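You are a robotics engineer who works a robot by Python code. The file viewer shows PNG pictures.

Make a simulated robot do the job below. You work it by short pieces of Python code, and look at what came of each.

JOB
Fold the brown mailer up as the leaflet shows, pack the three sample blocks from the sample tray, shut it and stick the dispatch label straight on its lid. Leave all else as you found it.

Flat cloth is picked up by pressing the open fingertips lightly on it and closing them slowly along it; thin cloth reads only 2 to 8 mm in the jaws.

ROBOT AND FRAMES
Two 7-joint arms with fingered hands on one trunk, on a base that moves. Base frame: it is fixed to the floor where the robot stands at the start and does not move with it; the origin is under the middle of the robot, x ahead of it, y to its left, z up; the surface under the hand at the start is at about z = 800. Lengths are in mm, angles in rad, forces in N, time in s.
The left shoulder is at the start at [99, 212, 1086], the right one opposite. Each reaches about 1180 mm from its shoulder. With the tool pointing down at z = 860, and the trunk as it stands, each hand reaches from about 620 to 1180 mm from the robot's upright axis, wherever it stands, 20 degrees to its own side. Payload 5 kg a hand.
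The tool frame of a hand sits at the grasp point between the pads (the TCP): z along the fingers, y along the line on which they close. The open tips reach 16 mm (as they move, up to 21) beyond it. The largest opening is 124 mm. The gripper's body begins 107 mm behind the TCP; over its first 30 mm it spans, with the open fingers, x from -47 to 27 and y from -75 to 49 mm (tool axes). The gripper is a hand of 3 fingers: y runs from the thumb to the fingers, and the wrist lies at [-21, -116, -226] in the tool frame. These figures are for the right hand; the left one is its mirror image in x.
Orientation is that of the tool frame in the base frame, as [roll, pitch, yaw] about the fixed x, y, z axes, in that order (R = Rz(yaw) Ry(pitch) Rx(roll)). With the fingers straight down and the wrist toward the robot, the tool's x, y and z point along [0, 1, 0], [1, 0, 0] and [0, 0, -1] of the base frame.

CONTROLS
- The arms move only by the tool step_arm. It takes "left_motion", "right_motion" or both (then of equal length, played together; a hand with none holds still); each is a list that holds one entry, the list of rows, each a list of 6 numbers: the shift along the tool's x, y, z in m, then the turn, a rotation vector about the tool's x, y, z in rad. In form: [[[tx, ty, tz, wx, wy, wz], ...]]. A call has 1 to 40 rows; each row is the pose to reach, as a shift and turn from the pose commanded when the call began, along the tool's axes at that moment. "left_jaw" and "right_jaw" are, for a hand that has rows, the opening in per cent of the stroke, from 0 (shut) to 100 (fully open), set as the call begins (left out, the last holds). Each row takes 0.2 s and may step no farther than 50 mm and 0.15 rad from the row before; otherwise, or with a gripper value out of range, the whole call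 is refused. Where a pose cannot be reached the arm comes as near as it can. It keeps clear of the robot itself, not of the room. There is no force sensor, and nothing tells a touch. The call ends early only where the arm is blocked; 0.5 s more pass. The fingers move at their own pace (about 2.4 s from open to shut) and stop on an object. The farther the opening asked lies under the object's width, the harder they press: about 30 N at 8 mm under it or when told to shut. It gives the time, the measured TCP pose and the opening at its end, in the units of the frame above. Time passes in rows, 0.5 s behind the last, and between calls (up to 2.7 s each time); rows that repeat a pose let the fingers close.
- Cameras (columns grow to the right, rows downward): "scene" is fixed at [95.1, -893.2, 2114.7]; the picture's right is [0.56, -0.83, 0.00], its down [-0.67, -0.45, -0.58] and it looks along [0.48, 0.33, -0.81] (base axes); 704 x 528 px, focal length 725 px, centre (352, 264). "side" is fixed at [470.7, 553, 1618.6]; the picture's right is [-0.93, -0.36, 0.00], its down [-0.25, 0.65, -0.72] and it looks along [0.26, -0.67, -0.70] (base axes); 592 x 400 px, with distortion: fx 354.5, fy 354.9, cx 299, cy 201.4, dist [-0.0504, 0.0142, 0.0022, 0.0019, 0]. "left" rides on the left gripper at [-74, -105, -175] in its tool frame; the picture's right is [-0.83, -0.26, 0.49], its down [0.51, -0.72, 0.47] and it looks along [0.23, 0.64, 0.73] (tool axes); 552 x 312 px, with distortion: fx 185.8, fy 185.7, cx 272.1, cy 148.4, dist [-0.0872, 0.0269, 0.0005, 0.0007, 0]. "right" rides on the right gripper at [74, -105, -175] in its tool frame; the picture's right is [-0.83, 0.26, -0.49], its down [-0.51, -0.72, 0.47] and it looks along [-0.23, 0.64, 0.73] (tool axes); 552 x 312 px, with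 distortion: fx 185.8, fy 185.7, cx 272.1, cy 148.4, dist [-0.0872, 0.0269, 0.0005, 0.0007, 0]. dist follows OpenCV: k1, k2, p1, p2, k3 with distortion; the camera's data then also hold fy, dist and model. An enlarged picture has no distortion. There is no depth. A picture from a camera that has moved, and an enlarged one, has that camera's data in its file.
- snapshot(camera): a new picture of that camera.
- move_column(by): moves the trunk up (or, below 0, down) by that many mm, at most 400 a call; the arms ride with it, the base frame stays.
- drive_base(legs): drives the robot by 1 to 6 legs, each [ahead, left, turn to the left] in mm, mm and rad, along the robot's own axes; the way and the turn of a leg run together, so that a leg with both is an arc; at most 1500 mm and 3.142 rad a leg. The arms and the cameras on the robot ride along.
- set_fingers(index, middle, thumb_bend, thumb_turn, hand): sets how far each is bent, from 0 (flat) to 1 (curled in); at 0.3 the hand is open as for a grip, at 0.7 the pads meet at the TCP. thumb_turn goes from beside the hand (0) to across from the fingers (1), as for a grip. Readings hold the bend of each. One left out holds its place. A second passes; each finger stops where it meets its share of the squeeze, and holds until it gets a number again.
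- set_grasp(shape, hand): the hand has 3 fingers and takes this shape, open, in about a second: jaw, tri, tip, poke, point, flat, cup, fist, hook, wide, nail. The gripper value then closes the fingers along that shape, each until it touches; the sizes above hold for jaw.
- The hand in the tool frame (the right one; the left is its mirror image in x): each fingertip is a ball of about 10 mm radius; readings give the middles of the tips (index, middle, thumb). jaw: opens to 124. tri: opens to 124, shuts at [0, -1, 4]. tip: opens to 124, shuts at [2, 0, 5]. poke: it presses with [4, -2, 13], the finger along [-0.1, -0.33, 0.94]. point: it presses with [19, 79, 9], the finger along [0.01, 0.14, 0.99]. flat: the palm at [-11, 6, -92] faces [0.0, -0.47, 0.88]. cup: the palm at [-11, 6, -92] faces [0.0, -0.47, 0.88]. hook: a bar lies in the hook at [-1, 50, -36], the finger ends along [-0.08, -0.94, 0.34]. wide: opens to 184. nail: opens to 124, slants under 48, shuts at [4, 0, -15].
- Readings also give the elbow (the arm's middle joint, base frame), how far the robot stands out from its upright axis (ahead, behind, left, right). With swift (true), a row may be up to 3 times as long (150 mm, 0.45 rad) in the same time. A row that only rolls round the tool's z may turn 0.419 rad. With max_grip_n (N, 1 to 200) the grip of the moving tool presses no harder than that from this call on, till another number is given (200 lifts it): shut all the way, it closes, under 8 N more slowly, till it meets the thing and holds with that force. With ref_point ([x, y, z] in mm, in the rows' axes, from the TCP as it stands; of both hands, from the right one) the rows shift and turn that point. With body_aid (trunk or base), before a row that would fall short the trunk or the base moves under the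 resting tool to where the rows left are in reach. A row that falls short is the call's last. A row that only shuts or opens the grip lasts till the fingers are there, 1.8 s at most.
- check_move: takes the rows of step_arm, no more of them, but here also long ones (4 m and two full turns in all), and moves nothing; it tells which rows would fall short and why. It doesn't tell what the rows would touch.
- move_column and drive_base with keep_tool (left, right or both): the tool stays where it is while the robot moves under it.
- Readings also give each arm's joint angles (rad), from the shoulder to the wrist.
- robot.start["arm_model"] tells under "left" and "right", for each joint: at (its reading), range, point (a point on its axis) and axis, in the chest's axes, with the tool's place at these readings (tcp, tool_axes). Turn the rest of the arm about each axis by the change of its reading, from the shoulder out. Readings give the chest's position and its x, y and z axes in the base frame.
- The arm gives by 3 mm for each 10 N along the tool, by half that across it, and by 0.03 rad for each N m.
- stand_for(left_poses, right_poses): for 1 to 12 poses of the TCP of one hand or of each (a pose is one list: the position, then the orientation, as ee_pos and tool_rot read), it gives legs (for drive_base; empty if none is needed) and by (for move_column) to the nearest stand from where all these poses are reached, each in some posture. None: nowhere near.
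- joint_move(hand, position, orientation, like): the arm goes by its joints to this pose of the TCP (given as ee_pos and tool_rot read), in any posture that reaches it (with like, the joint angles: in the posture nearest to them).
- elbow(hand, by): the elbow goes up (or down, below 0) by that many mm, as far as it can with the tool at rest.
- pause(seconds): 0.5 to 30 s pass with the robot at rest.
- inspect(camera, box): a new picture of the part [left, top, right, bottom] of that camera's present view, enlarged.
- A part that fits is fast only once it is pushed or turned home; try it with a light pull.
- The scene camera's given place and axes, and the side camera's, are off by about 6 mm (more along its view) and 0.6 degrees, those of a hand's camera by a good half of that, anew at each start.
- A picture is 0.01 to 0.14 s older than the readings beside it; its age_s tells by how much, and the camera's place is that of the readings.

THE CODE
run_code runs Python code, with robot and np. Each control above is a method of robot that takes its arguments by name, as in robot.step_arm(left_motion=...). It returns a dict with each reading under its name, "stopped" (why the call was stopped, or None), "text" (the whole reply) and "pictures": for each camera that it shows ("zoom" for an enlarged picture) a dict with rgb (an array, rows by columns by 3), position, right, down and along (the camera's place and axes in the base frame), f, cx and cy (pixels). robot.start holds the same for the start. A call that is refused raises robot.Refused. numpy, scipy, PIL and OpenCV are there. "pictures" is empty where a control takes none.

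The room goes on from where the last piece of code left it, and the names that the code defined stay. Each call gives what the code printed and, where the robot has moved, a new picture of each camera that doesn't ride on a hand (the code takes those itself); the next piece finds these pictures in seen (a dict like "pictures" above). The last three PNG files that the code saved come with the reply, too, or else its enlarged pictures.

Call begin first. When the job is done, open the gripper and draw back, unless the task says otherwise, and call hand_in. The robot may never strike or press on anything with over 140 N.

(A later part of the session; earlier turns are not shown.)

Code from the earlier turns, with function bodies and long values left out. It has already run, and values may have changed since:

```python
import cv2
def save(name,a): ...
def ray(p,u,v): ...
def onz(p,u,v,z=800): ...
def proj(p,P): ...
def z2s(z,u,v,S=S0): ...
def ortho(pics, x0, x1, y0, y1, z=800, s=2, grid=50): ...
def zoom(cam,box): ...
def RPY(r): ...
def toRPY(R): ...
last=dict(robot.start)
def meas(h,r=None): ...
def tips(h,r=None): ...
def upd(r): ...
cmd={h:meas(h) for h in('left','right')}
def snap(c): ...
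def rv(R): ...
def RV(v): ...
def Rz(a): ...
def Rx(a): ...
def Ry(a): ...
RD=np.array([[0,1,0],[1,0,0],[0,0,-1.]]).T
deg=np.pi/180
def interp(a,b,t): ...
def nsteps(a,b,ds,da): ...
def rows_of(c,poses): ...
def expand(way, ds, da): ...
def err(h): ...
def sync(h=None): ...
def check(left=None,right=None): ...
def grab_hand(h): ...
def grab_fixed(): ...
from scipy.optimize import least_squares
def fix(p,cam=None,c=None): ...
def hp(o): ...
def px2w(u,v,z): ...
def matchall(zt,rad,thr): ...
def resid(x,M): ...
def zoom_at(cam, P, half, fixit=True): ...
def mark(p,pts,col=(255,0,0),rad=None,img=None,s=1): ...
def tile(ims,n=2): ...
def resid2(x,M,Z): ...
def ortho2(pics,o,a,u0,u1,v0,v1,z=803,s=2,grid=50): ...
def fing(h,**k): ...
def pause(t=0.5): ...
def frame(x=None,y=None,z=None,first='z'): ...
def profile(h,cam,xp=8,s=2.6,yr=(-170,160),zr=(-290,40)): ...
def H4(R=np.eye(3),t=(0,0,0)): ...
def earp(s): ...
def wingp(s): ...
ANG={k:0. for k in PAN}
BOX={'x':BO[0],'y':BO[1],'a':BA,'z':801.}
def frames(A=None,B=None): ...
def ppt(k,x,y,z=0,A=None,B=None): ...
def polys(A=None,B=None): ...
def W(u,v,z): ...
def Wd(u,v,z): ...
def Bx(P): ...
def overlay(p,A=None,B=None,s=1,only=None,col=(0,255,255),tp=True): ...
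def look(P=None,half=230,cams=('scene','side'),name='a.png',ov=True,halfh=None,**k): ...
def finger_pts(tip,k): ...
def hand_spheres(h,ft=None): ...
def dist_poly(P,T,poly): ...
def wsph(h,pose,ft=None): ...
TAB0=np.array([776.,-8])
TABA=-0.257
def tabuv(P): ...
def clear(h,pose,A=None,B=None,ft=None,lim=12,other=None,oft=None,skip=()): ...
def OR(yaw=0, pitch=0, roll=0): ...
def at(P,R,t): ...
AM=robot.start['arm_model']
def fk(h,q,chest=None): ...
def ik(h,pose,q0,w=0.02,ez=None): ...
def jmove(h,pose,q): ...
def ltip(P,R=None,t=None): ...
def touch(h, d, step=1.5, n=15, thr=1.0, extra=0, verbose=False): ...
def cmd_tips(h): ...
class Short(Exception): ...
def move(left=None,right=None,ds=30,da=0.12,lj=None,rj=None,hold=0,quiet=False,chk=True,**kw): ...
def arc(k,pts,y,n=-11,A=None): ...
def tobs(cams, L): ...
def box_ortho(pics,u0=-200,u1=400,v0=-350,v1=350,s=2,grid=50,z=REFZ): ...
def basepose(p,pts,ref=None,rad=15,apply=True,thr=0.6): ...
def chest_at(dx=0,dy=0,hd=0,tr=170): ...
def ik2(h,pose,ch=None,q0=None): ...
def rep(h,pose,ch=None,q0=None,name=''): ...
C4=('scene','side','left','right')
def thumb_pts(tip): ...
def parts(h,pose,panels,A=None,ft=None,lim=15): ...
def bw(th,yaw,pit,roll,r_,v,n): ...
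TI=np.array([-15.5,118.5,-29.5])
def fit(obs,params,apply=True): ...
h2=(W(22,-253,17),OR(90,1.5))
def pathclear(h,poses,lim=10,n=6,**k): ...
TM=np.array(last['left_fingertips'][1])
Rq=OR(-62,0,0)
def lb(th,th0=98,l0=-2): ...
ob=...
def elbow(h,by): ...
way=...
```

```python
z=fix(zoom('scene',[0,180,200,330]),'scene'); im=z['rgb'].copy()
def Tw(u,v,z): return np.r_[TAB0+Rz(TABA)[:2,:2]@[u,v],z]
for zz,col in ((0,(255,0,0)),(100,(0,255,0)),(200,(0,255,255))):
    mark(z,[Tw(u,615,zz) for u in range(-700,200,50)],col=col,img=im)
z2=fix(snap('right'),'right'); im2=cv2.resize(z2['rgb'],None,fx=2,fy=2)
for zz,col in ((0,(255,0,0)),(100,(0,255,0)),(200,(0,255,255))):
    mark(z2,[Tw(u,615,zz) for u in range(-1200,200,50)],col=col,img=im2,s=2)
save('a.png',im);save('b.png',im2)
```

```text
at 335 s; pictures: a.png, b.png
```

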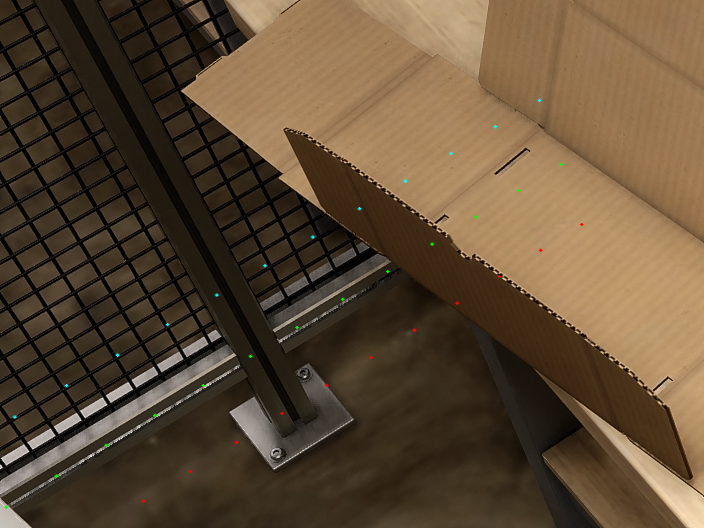

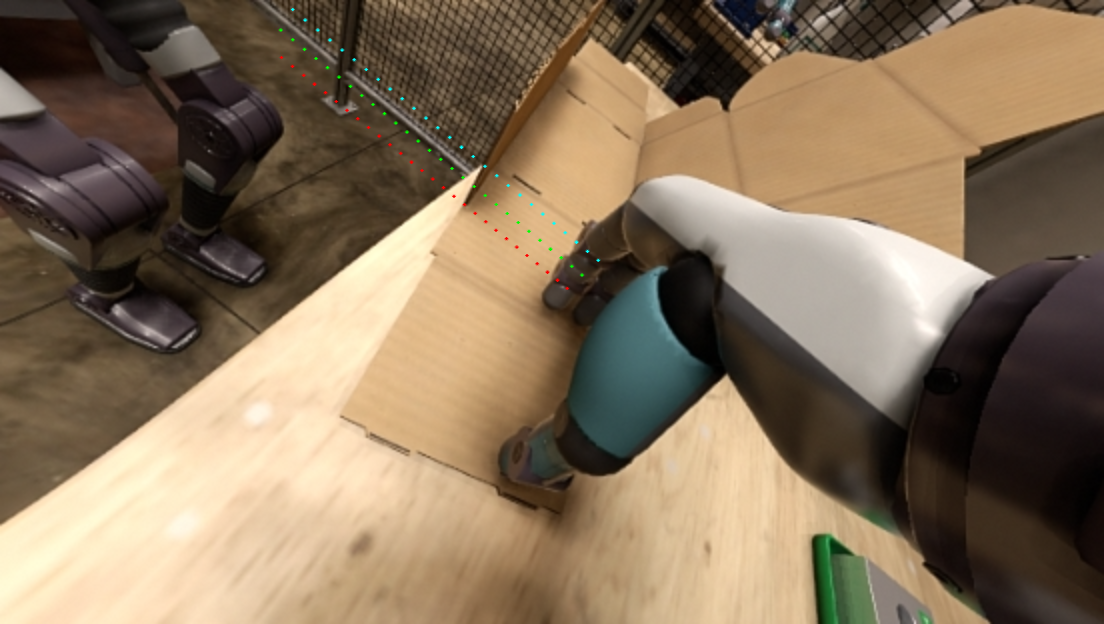

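```python
p_,R_=cmd['right']; move(right=(p_+[0,0,40],R_),ds=10)
keep={h:cmd[h] for h in cmd}
r=upd(robot.drive_base(legs=[[0,-50,0]],keep_tool='both')); print(r['stopped'],r['robot x, y, heading'],err('left'),err('right'))
for h in cmd: print(cmd_tips(h)-(cmd[h][0]+np.array(last[h+'_fingertips'])@cmd[h][1].T))
sync()
tgt=at(W(100,225,230),OR(-85,5,0),TI)
q,e,pts=ik2('left',tgt,q0=np.array([1.4,0.8,-0.9,1.4,2.0,-1.4,-1.4])); print(q,e,pts[3])
q0=np.array(last['left_joint angles']); print(q0)
for t in np.linspace(0,1,6):
    p,R,pts=fk('left',q0+(q-q0)*t); print(Bx(p).round(),tabuv(pts[3]).round(),pts[3][2].round(),tabuv(pts[5]).round())
```

```text
right TCP(box) [  20.9 -252.2   47.9] err [-1.   0.9  1.9] [-0.  0.  0.] w 85.5 elbow [344.8, -674.0, 1143.6]
None [100.3, -63.7, -0.119] (array([ 3.49, -0.44, -2.28]), array([-0.,  0.,  0.])) (array([-1.31,  1.37,  0.1 ]), array([-0.,  0.,  0.]))
[[ 0.52  1.82 -0.54]
 [ 0.86  2.15 -1.22]
 [ 0.9   1.72 -1.15]]
[[-0.37  0.99  1.35]
 [ 0.44  1.34  0.76]
 [ 1.42  0.47  0.88]]
[ 1.46  1.23 -0.75  1.58  2.05 -1.5  -1.16] 0.030861478220430297 [ 418.96  558.21 1117.55]
[-1.12  1.81  1.55  1.57  2.27 -1.27 -1.36]
[ 99. 353. 137.] [[-503.  467.]] 1192.0 [[-62. 458.]]
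[ 68. 448. 185.] [[-564.  474.]] 1228.0 [[-124.  520.]]
[ 29. 502. 191.] [[-615.  474.]] 1208.0 [[-182.  566.]]
[ 21. 493. 169.] [[-623.  471.]] 1156.0 [[-192.  572.]]
[ 55. 429. 159.] [[-574.  466.]] 1113.0 [[-139.  530.]]
[105. 341. 190.] [[-489.  457.]] 1118.0 [[-55. 447.]]
at 339 s; pictures: scene, side
```

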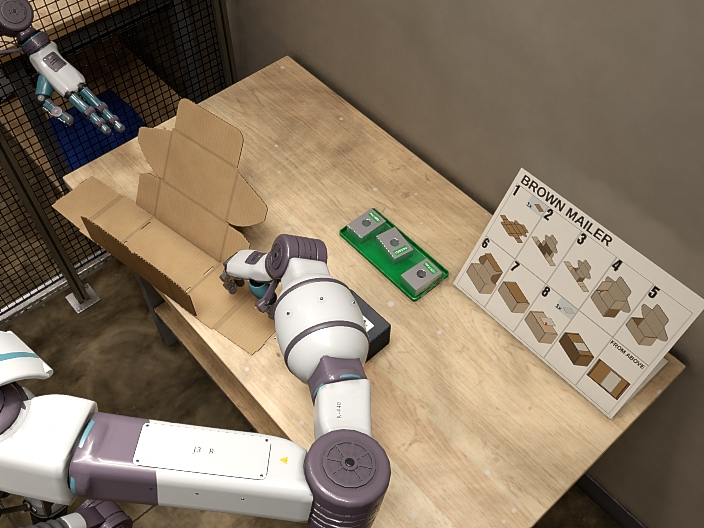

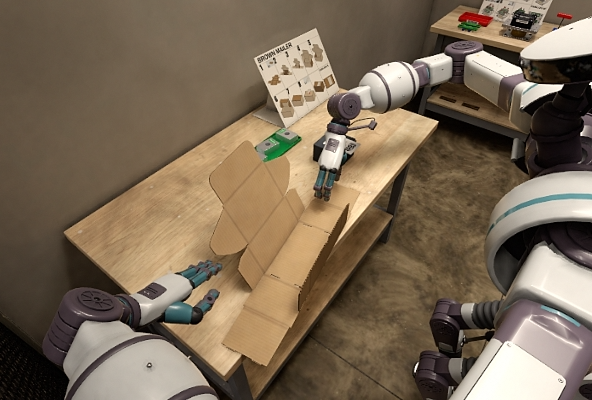

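```python
Rf=Rz(TABA-70*deg)@RD
def flip_plan(h,pose,j1s,q0):
    lo,hi=np.array(AM[h]['range']).T; out=[]; q=np.array(q0,float)
    for j1 in j1s:
        qp=q.copy(); qp[2]-=(j1-q[0])*0.9; qp[0]=j1
        def f(q):
            p,R,pts=fk(h,q); return np.concatenate([(p-pose[0])/30,rv(R@pose[1].T)*10,[(q[0]-j1)*20],(q-qp)*0.3])
        q=least_squares(f,np.clip(qp,lo+.05,hi-.05),bounds=(lo+.04,hi-.04)).x; p,R,pts=fk(h,q); out.append((q,(p,R)))
        print(q,(p-pose[0]).round(),tabuv(pts[3]).round(),pts[3][2].round(),tabuv(pts[5]).round())
    return out
pf=(Tw(-190,190,1080),Rf)
pathclear('left',[pf]); move(left=[pf]); print(last['left_joint angles'])
q0=np.array(last['left_joint angles'])
pl=flip_plan('left',pf,np.linspace(q0[0],1.5,7)[1:],q0)
```

```text
left path: clear
left TCP(box) [-62.9 247.6 281. ] err [-2.2  1.1  1. ] [ 0. -0. -0.] w 67.2 elbow [304.6, 606.2, 1214.3]
[-0.738, 1.585, 1.499, 2.159, 2.15, -1.292, -0.768]
[-0.37  1.6   1.12  2.15  2.15 -1.28 -0.77] [-0.  0.  0.] [[-610.  474.]] 1219.0 [[-210.  306.]]
[ 0.01  1.6   0.74  2.15  2.16 -1.27 -0.78] [-0.  0.  0.] [[-612.  474.]] 1225.0 [[-210.  306.]]
[ 0.38  1.63  0.34  2.15  2.19 -1.24 -0.8 ] [-0.  0.  0.] [[-615.  473.]] 1240.0 [[-210.  306.]]
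[ 0.75  1.58 -0.    2.17  2.16 -1.27 -0.78] [-4.  3. -1.] [[-621.  473.]] 1218.0 [[-218.  309.]]
[ 1.13  1.51 -0.33  2.15  2.11 -1.34 -0.73] [-0.  0. -0.] [[-603.  474.]] 1189.0 [[-210.  306.]]
[ 1.5   1.54 -0.73  2.15  2.13 -1.31 -0.75] [ 0. -0.  0.] [[-607.  474.]] 1204.0 [[-210.  306.]]
at 342 s; pictures: scene, side
```

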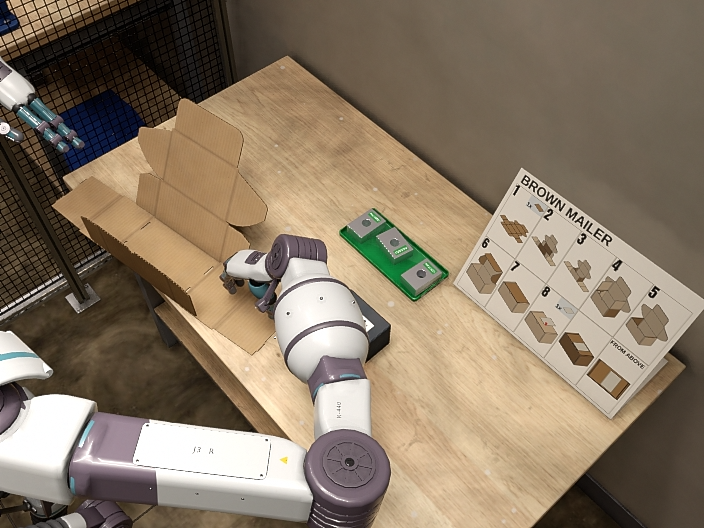

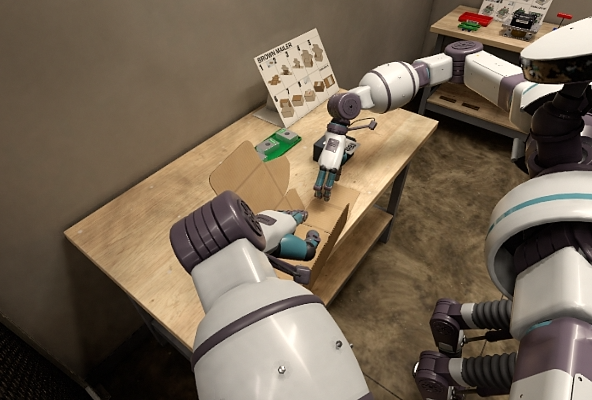

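```python
jmove('left',pl[2][1],pl[2][0]); jmove('left',pf,pl[-1][0])
elbow('left',-180); print(last['left_joint angles'])
fing('left',thumb_bend=0.3,thumb_turn=1);pause(3); print(last['left_fingertips'],last['left_bend'])
fing('left',thumb_bend=1,thumb_turn=1);pause(3); print(last['left_fingertips'],last['left_bend'])
```

```text
left err (array([-0.78, -0.69,  0.59]), array([ 0.  ,  0.  , -0.01])) [0.25, 1.62, 0.483, 2.152, 2.176, -1.251, -0.792] [301.9, 603.9, 1232.1]
left err (array([1.17, 0.05, 0.5 ]), array([ 0., -0.,  0.])) [1.25, 1.527, -0.469, 2.154, 2.117, -1.321, -0.738] [308.9, 605.3, 1198.6]
left elbow [376.8, 546.0, 1023.7] None [ 0.27  0.75 -0.5 ]
[0.949, 1.098, 0.106, 2.155, 1.899, -1.744, -0.541]
[[-15.4, 119.0, -30.0], [15.3, 125.0, -16.1], [-0.2, -72.9, 1.8]] [0.0, 0.03, 0.31, 0.99]
[[-15.4, 119.0, -30.0], [15.3, 125.0, -16.1], [-36.7, 38.9, -39.4]] [0.0, 0.03, 1.0, 0.37]
at 362 s; pictures: scene, side
```

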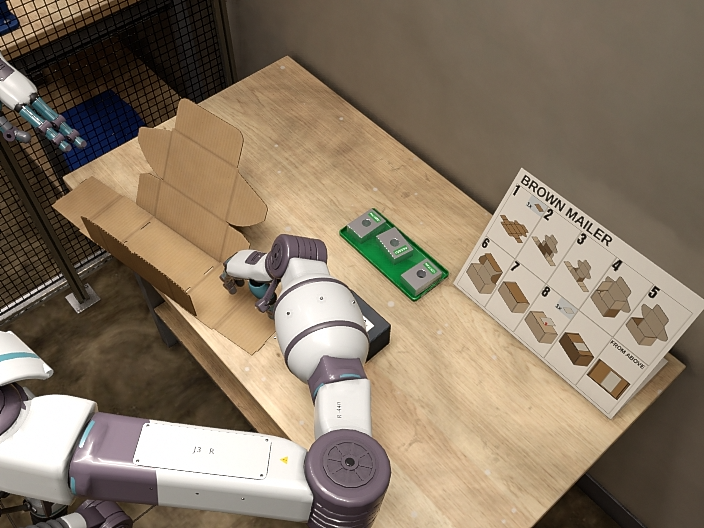

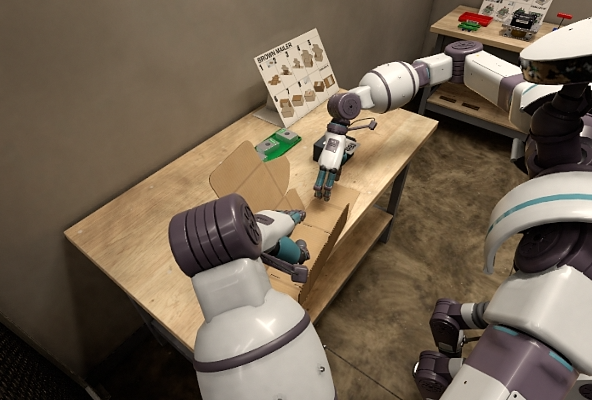

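```python
move(right=[(h2[0]+[0,0,10],h2[1]),(h2[0]+[0,0,1],h2[1])],ds=10); move(right=[(h2[0]+[0,0,-10],h2[1])],ds=3)
way=[at(W(30,235,200),OR(-85,5,0),TI),at(W(100,245,130),OR(-90,8,0),TI),at(W(160,240,75),OR(-95,15,10),TI),at(W(165,120,62),OR(-110,20,20),TI),bw(56,-116,22,30,85,-10,-12)]
pathclear('left',way,lim=4)
move(left=way); print(last['left_joint angles'])
wp3=[(65,-117,22,28,85,-10,-12),(78,-118,21,22,86,-10,-12),(90,-119,20,16,87,-10,-12),(97,-120,18,12,87,-10,-12)]
move(left=[bw(*w) for w in wp3],ds=7,da=0.04)
look(W(30,0,100),260,cams=('scene','side'),A={'back':95,'lid':0})
move(left=[bw(*w) for w in wp3[-2::-1]],ds=6,da=0.06)
look(W(30,0,100),260,cams=('scene','side'),A={'back':90,'lid':0},name='b.png')
```

```text
right TCP(box) [  23.7 -252.2   19.2] err [1.8 0.7 1.2] [-0.  0.  0.] w 85.5 elbow [375.0, -707.4, 1127.4]
right TCP(box) [  24.8 -252.1   17.4] err [ 2.9  0.7 10.4] [-0.02 -0.   -0.  ] w 83.8 elbow [377.0, -706.5, 1127.8]
left path: clear
left TCP(box) [212.1  56.1  10.5] err [-0.1 -1.1 -0.2] [-0. -0.  0.] w 68.0 elbow [517.9, 310.9, 882.0]
[1.178, 0.48, -0.342, 1.3, 1.717, -1.653, -1.923]
left TCP(box) [145.   65.2  29.4] err [ 0.1 -0.2  0.3] [ 0.  0. -0.] w 67.0 elbow [519.4, 334.8, 895.1]
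left TCP(box) [199.8  55.7  17.3] err [-1.1 -0.8  0.1] [-0.01  0.   -0.  ] w 67.5 elbow [517.8, 318.2, 885.7]
at 376 s; pictures: scene, side, a.png, b.png
```

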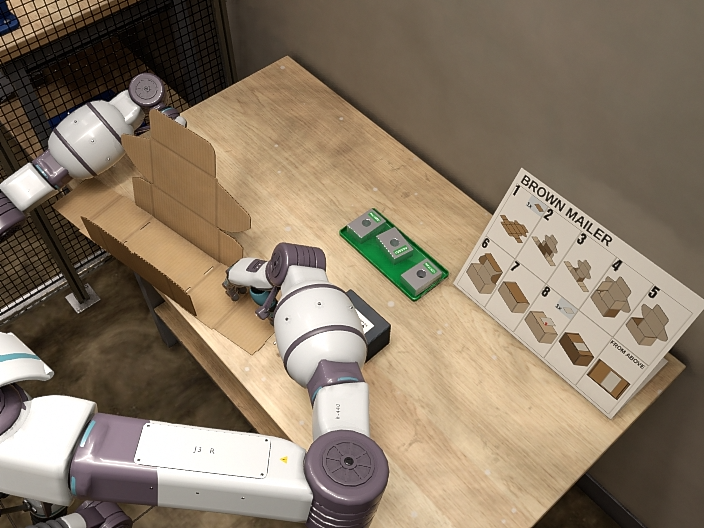

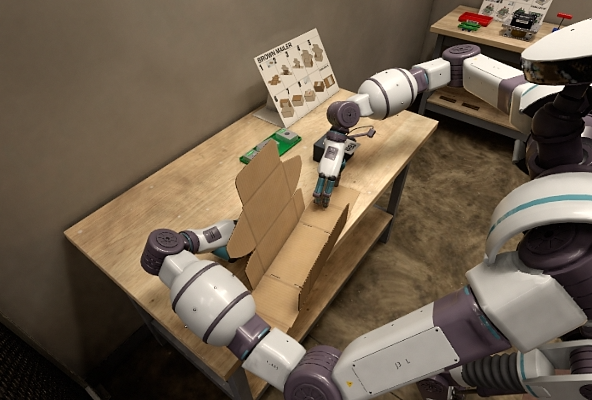

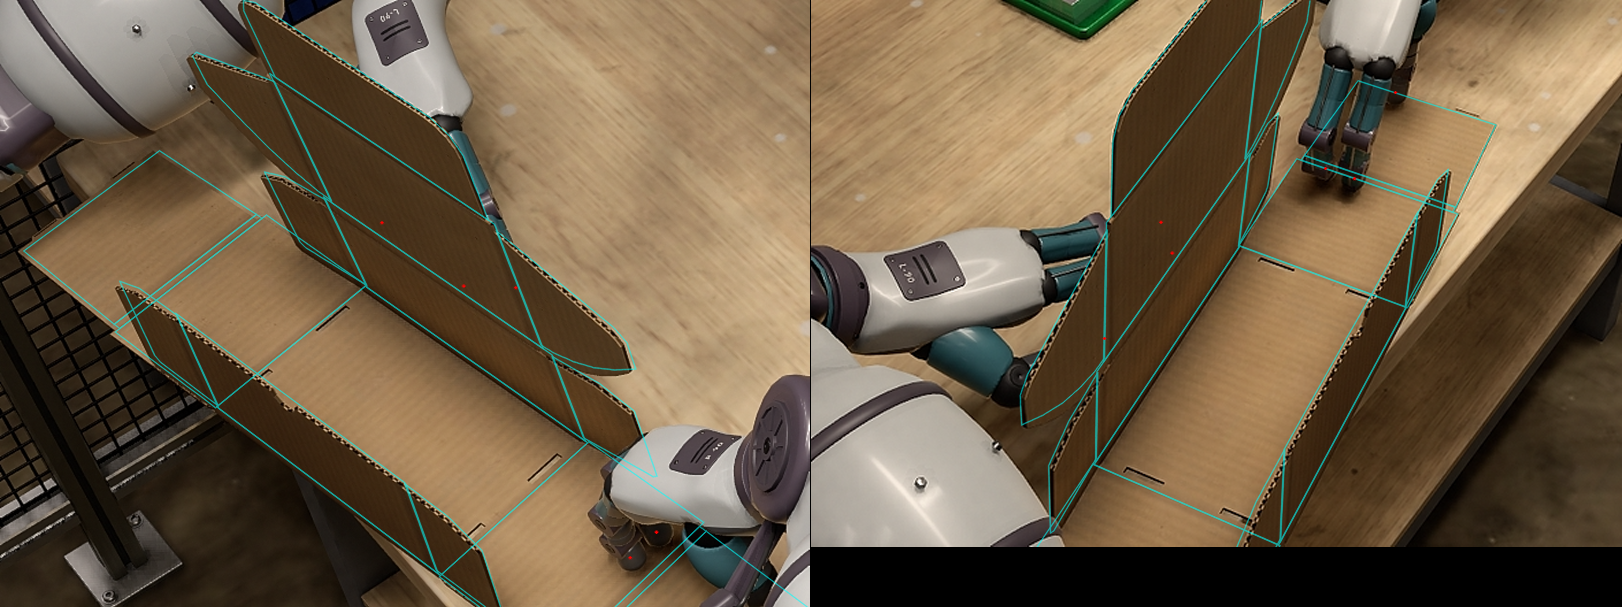

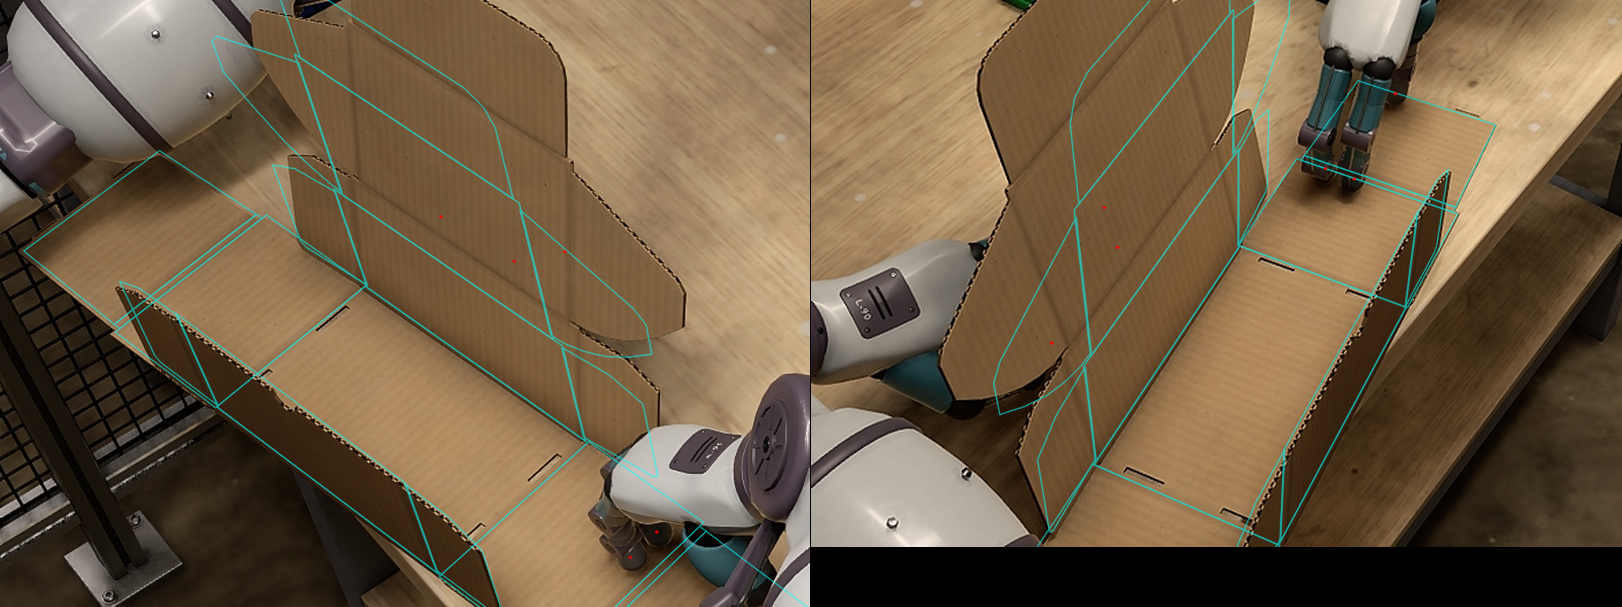

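```python
from scipy.ndimage import map_coordinates
def grads(p):
    if 'G' not in p:
        g=np.log(cv2.GaussianBlur(p['rgb'],(0,0),1.0).astype(np.float32)+25)
        p['G']=(cv2.Sobel(g,cv2.CV_32F,1,0)/8,cv2.Sobel(g,cv2.CV_32F,0,1)/8)
    return p['G']
def escore(pics,panels,A=None,B=None):
    PP=polys(A,B); tot=0
    for p in pics:
        gx,gy=grads(p); h,w=gx.shape[:2]
        for k in panels:
            P_=PP[k]
            for i in range(len(P_)-1):
                a,b=P_[i],P_[i+1]; n=max(2,int(np.linalg.norm(b-a)/3)); Q=np.linspace(a,b,n+2)[1:-1]
                if ((Q-p['position'])@p['along']).min()<30: continue
                uv=proj(p,Q); t=uv[-1]-uv[0]; t/=np.linalg.norm(t)+1e-9
                m=(uv[:,0]>1)&(uv[:,0]<w-2)&(uv[:,1]>1)&(uv[:,1]<h-2)
                if not m.any(): continue
                iu=uv[m].round().astype(int); g=np.abs(gx[iu[:,1],iu[:,0]]*t[1]-gy[iu[:,1],iu[:,0]]*t[0]).mean(1)
                tot+=np.minimum(g,0.06).sum()
    return tot
def scan(name,rng,panels,pics,apply=True):
    s=np.array([escore(pics,panels,{name:a}) for a in rng]); s2=np.convolve(np.pad(s,1,'edge'),[.25,.5,.25],'valid'); a=rng[s2.argmax()]
    if apply: ANG[name]=float(a)
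    return round(float(a),1),round(s2.max()/np.median(s2),2)
def pics2(P=None,half=260,cams=('scene','side')): return [zoom_at(c,W(20,0,100) if P is None else P,half) for c in cams]
ANG.update(lid=-1.5)
BP=['back','lid','wL','wR','tuck','eBL','eBR']
print(scan('back',np.arange(60,110,0.4),BP,pics2()))
wp4=wp3+[(104,-120,18,10,87,-10,-12)]
move(left=[bw(*w) for w in wp4[1:]],ds=7,da=0.04,quiet=True); print('held',scan('back',np.arange(60,120,0.4),BP,pics2()))
move(left=[bw(*w) for w in wp4[-2:0:-1]],ds=6,da=0.06,quiet=True); print(scan('back',np.arange(60,110,0.4),BP,pics2()))
look(W(30,0,100),260,cams=('scene','side'))
```

```text
(80.0, np.float64(2.73))
held (113.6, np.float64(2.15))
(80.4, np.float64(2.74))
at 382 s; pictures: scene, side, a.png
```

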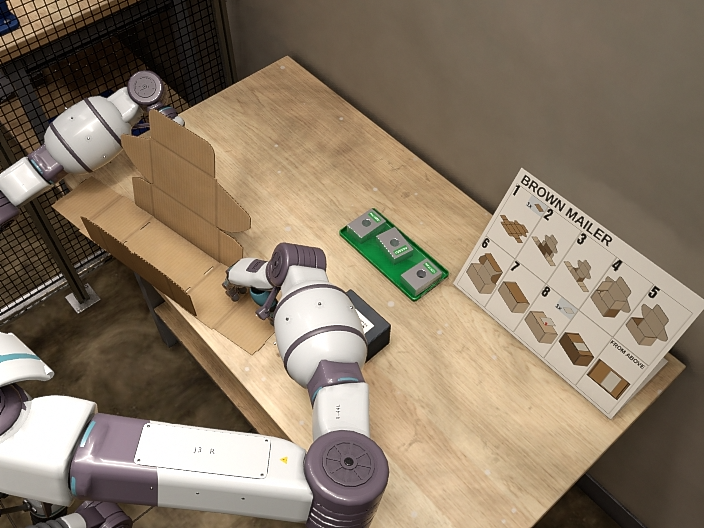

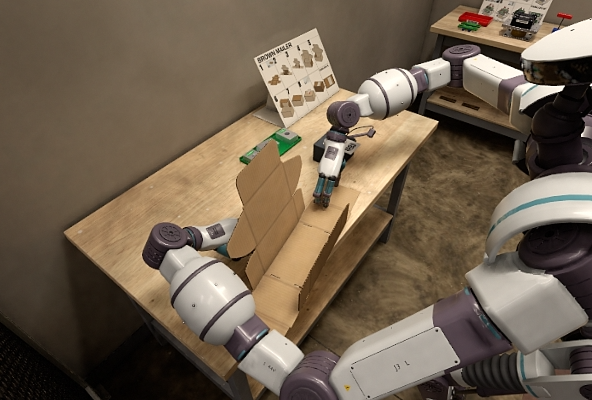

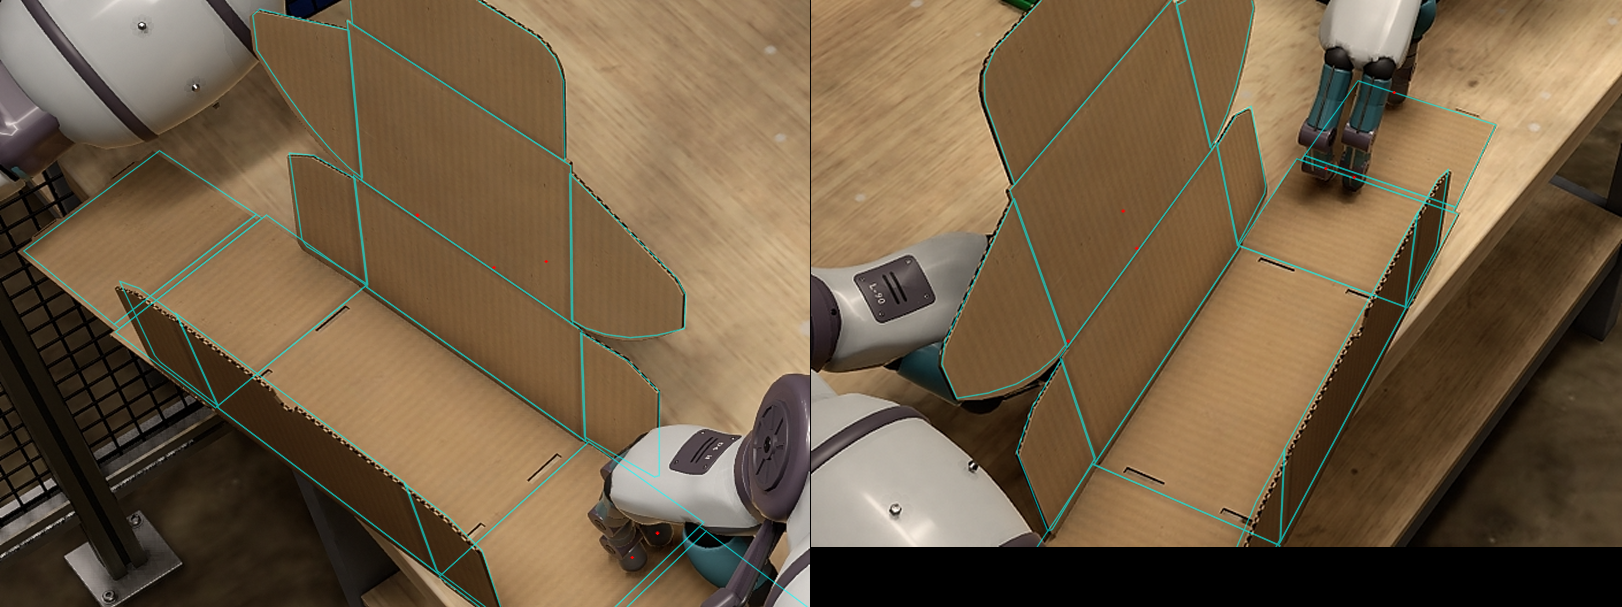

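```python
def bpose(th): 
    return bw(th,np.interp(th,[78,100],[-118,-120]),np.interp(th,[78,135],[21,13]),np.interp(th,[78,135],[22,0]),87,-10,-12)
for top in (118,122,125,128,131):
    move(left=[bpose(t) for t in np.linspace(85,top,5)],ds=7,da=0.04,quiet=True)
    move(left=[bpose(t) for t in np.linspace(top-5,76,5)],ds=7,da=0.06,quiet=True)
    a=scan('back',np.arange(70,105,0.4),BP,pics2()); print(top,a)
    if a[0]>86.3: break
look(W(30,0,100),260,cams=('scene','side'))
```

```text
118 (82.4, np.float64(2.65))
122 (85.2, np.float64(2.63))
125 (88.8, np.float64(2.54))
at 402 s; pictures: scene, side, a.png
```

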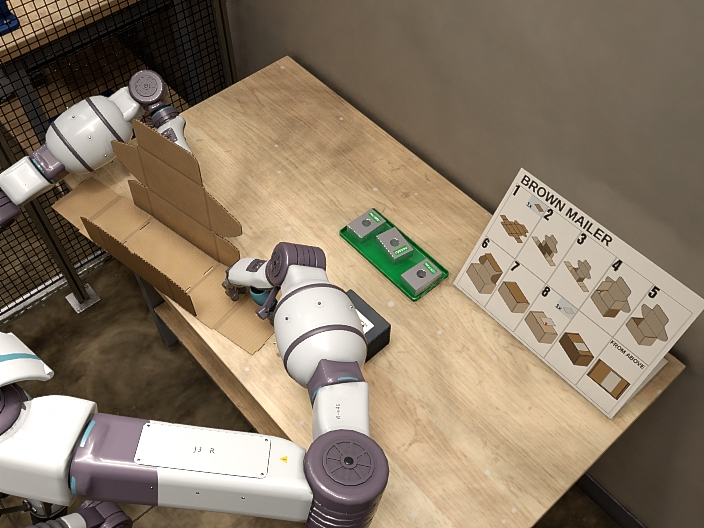

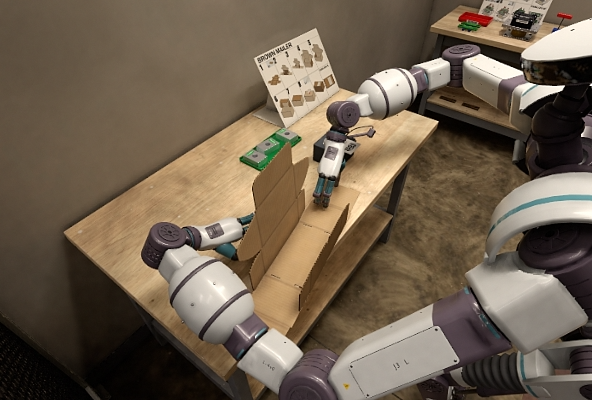

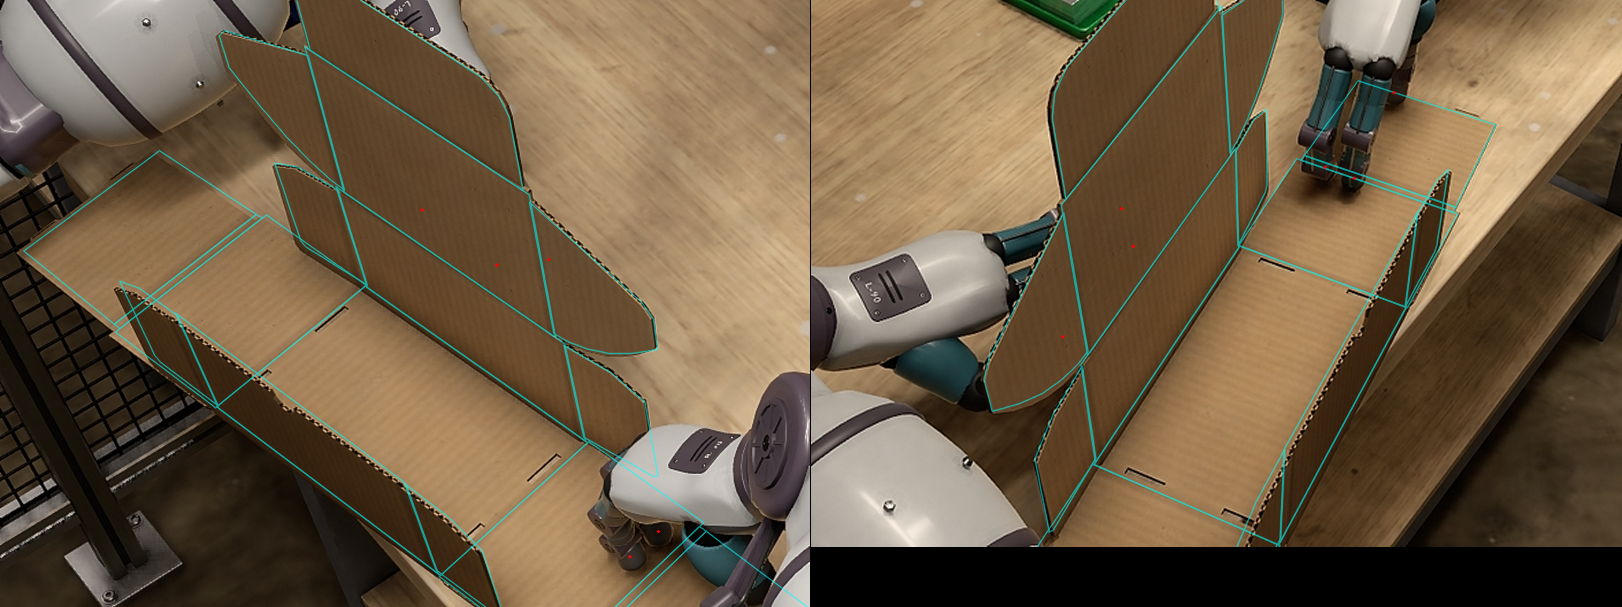

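```python
move(left=[at(W(135,120,90),OR(-110,10,10),TI),at(W(125,235,110),OR(-92,5,0),TI)])
upd(robot.set_grasp(shape='fist',hand='left'));pause(2.5)
fing('left',index=0);pause(3); print(last['left_fingertips'],last['left_bend'])
p_,R_=cmd['right']; move(right=(p_+[0,0,25],R_),ds=10)
def ORt(yaw,pitch,lean): return Rz(BOX['a'])@Ry(-lean*deg)@Rz(-BOX['a'])@OR(yaw,pitch,0)   # lean: top of the hand toward the robot
hR=(W(5,-28,17),ORt(90,1.5,8))
way=[(W(-5,-250,140),hR[1]),(W(-10,-28,140),hR[1]),(hR[0]+[0,0,10],hR[1])]
pathclear('right',way,lim=9)
move(right=way); move(right=[(hR[0]+[0,0,-9],hR[1])],ds=4); print(Bx(tips('right')))
look(W(0,40,60),260,cams=C4,halfh=200)
```

```text
left TCP(box) [144.3 349.6  69.7] err [-0.2 -0.2 -0.6] [-0.  0.  0.] w 67.5 elbow [461.2, 472.6, 981.0]
[[-12.4, 81.7, -16.3], [13.7, -9.6, -69.3], [-24.7, 21.9, -22.7]] [0.28, 1.0, 0.85, 0.85]
right TCP(box) [  25.  -253.9   33.2] err [ 2.9 -1.1  1.2] [ 0. -0.  0.] w 85.3 elbow [377.8, -706.6, 1135.1]
right path: clear
right TCP(box) [  6.7 -28.5  27.4] err [ 1.7 -0.6  0.4] [ 0.  0. -0.] w 84.9 elbow [512.5, -589.4, 1111.6]
right TCP(box) [  6.5 -28.1  18.6] err [ 1.5 -0.2 10.6] [-0.01 -0.   -0.  ] w 82.2 elbow [516.7, -589.5, 1106.8]
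[[ -1.11  22.88  13.46]
 [ 22.98  24.25  17.34]
 [  7.85 -82.75  15.2 ]]
at 419 s; pictures: scene, side, a.png
```

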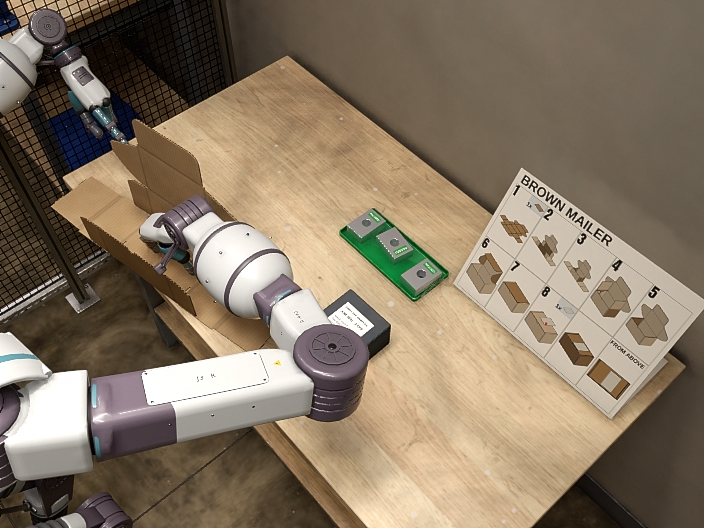

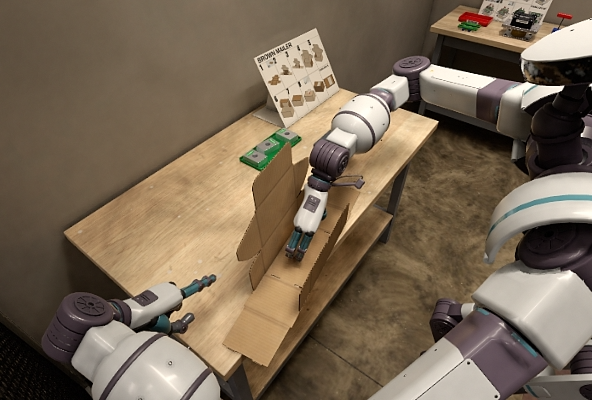

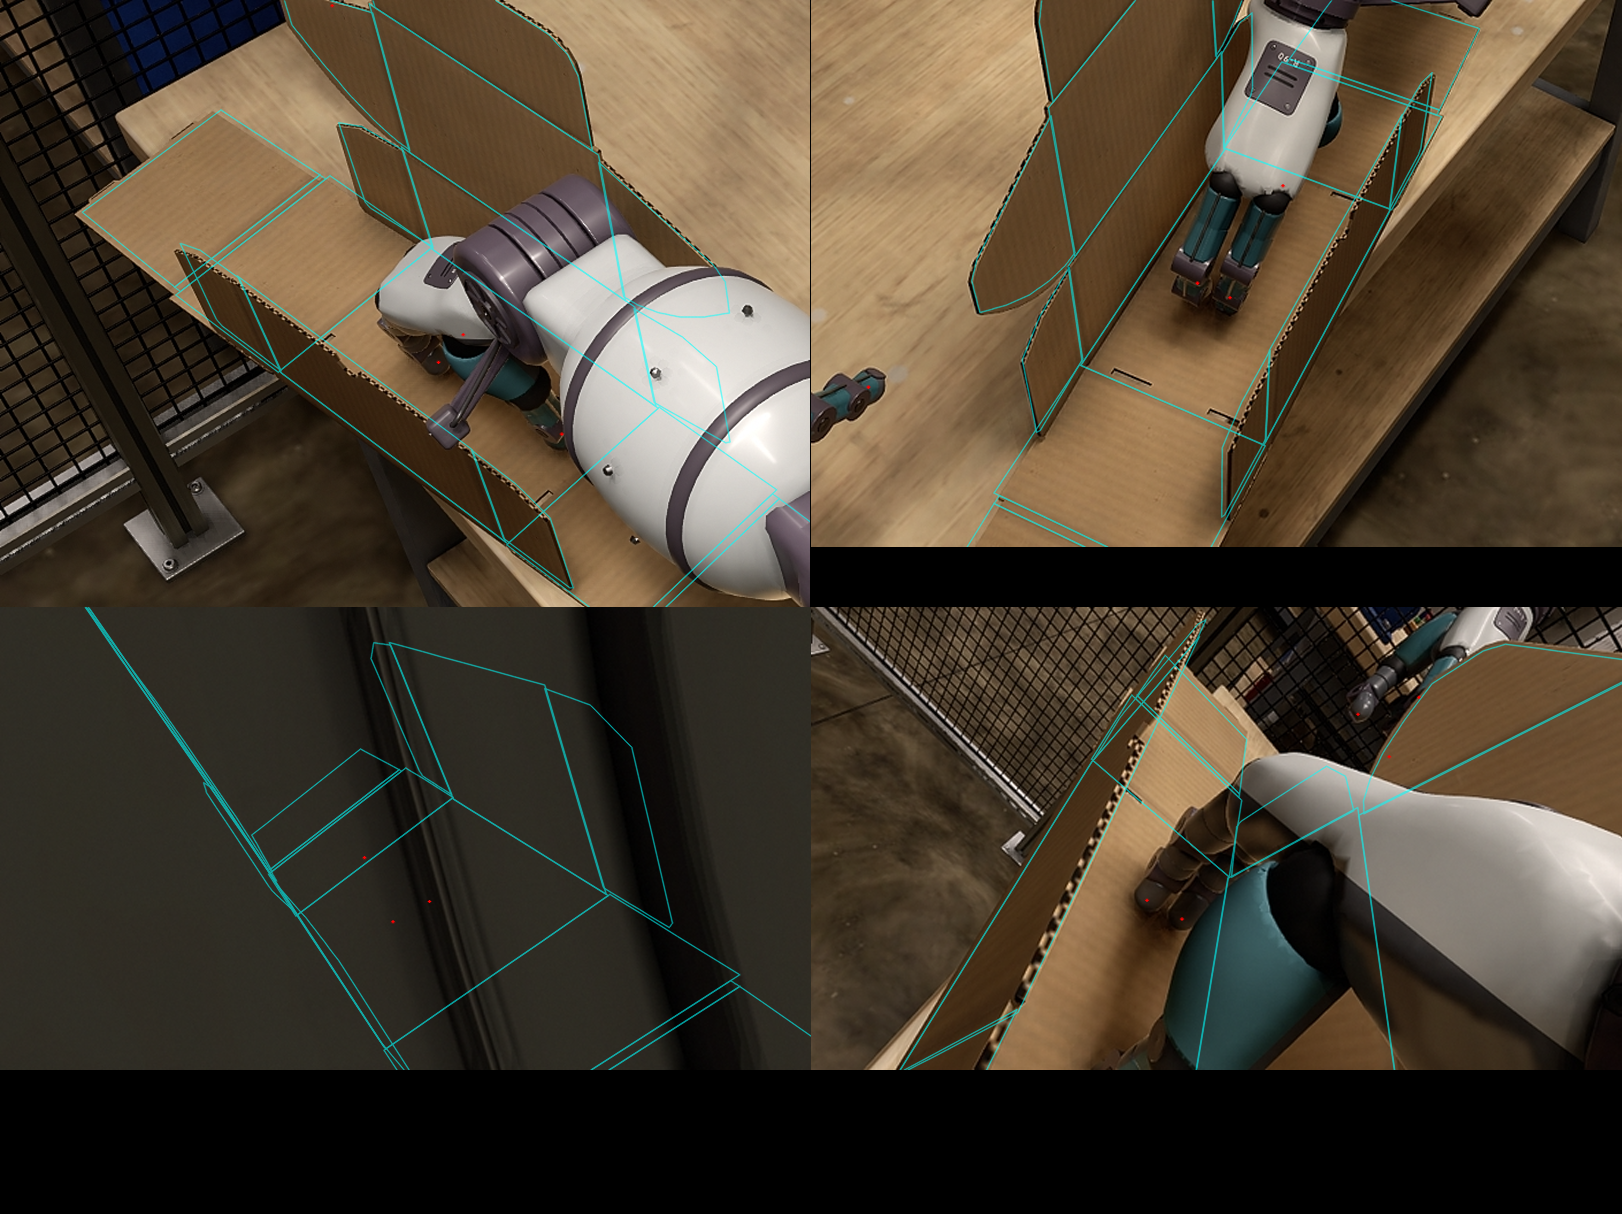

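```python
def refine(pics,panels,params,steps=(2,1,0.5),rng=3):
    for st in steps:
        for it in range(2):
            for k in params:
                base=ANG[k] if k in ANG else BOX[k]; d=st*(0.004 if k=='a' else 1)
                vals=base+d*np.arange(-rng,rng+1)
                s=[escore(pics,panels,*(({k:v},None) if k in ANG else (None,{k:v}))) for v in vals]
                (ANG if k in ANG else BOX)[k]=float(vals[int(np.argmax(s))])
    print({k:round((ANG if k in ANG else BOX)[k],3) for k in params})
pp_=pics2(W(0,0,40),330)
refine(pp_,['iL','oL','oR','iR'],['x','y','a'],steps=(1,0.5)); refine(pp_,['front','eFL','eFR'],['front'],steps=(1,0.5)); refine(pp_,BP,['back'],steps=(0.5,))
fing('left',index=0);pause(2); print(last['left_fingertips'],last['left_bend'])
TI=np.array(last['left_fingertips'][0])
def earpose(h,k,phi,xe=48,z=24,n=-12,yaw=None,pit=3,t=None,A=None):
    s={'eFL':-1,'eFR':1,'eBL':1,'eBR':-1}[k]; yaw=(-90 if h=='left' else 90) if yaw is None else yaw
    return at(ppt(k,xe,s*(52-z),n,A={**(A or {}),k:phi}),OR(yaw,pit,0),t if t is not None else last[h+'_fingertips'][0])
for phi in (-10,0,30,60,90,110,135):
    ps=earpose('left','eBL',phi,yaw=-92); print(phi,Bx(ps[0]+ps[1]@TI).round(),clear('left',ps,A={'eBL':phi},other=cmd['right'],lim=10))
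```

```text
{'x': 675.207, 'y': -24.118, 'a': -0.088}
{'front': 89.305}
{'back': 87.8}
[[-16.3, 119.3, -29.8], [13.7, -9.6, -69.3], [-24.7, 21.9, -22.7]] [0.0, 1.0, 0.85, 0.85]
-10 [ 88. 150.  25.] eBL:index2:-0 TABLE:thumb3:2
0 [ 80. 153.  25.] eBL:index3:1 iL:thumb3:6 TABLE:thumb3:3
30 [ 54. 153.  26.] eBL:index3:1 iL:thumb3:2 TABLE:thumb3:4
60 [ 32. 139.  27.] eBL:index3:1 iL:thumb3:2 TABLE:thumb3:4
90 [ 20. 117.  27.] eBL:index3:1 oL:thumb3:3 sL:thumb3:3 iL:thumb3:3 TABLE:thumb3:5
110 [ 19. 100.  27.] eBL:index3:1 oL:thumb3:3 sL:thumb3:5 iL:thumb3:5 TABLE:thumb3:5
135 [26. 80. 27.] eBL:index3:1 oL:thumb3:3 sL:thumb2:7 iL:thumb2:10 TABLE:thumb3:5 HAND:index3-middle2:30
at 422 s; pictures: scene, side, 581_zoom.png, 582_zoom.png
```

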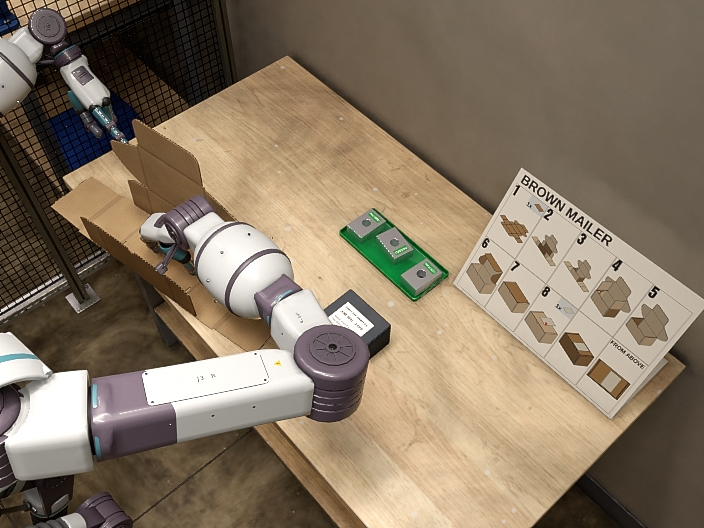

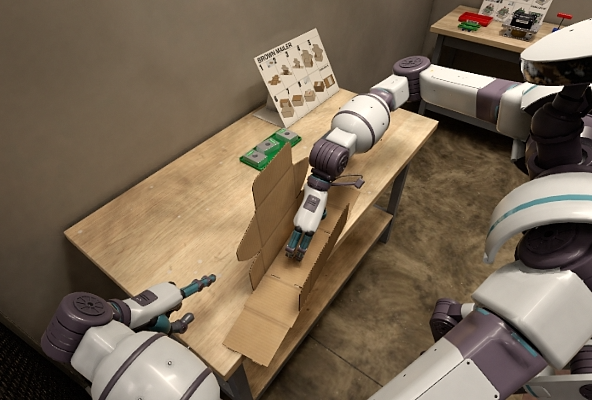

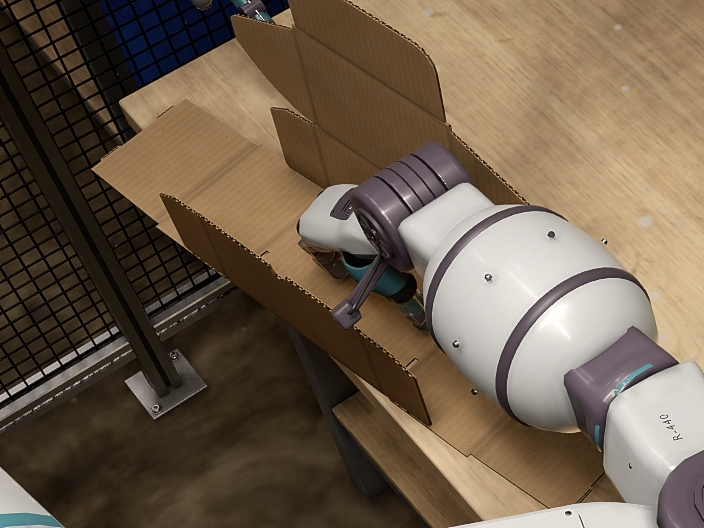

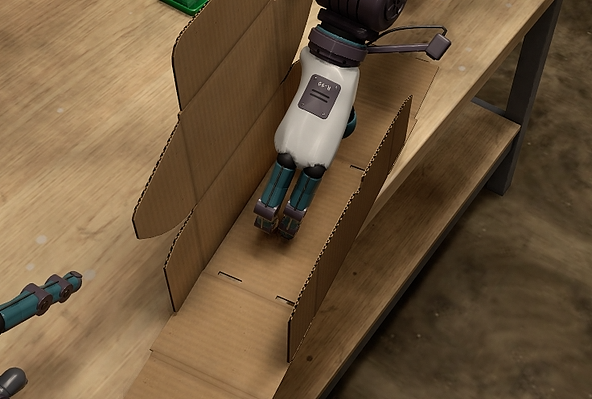

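```python
def ep(phi,k='eBL',h='left',**kw): return earpose(h,k,phi,**{'yaw':-92 if h=='left' else 92,'pit':-5,**kw})
way=[at(W(110,200,60),OR(-92,-5),TI),at(W(100,153,26),OR(-92,-5),TI)]
pathclear('left',way+[ep(-8)],lim=8)
move(left=way)
move(left=[ep(p) for p in (0,15,30,45,60)],ds=7)
look(W(30,100,50),170,cams=('scene','side'),A={'eBL':60})
move(left=[ep(p) for p in (75,90,105,118,128)],ds=7)
look(W(30,100,50),170,cams=('scene','side'),A={'eBL':128},name='b.png')
move(left=[ep(p) for p in (115,100,85,70,55)],ds=8)
look(W(30,100,50),170,cams=('scene','side'),A={'eBL':90},name='c.png')
```

```text
left path: clear
left TCP(box) [120.5 273.2   6.6] err [-0.1 -0.6 -0.1] [-0. -0. -0.] w 82.9 elbow [441.2, 472.8, 956.9]
left TCP(box) [ 53.3 261.9   7.7] err [0.6 1.7 0.3] [ 0. -0.  0.] w 82.2 elbow [388.9, 507.9, 962.8]
left TCP(box) [ 45.8 204.7   9.9] err [-0.   0.   0.8] [-0.   -0.   -0.01] w 91.8 elbow [401.3, 494.2, 943.9]
left TCP(box) [ 58.1 271.6  -3.6] err [ 0.7 -0.2 -0.5] [-0.  0. -0.] w 82.6 elbow [388.0, 507.2, 960.4]
at 433 s; pictures: scene, side, a.png, b.png, c.png
```

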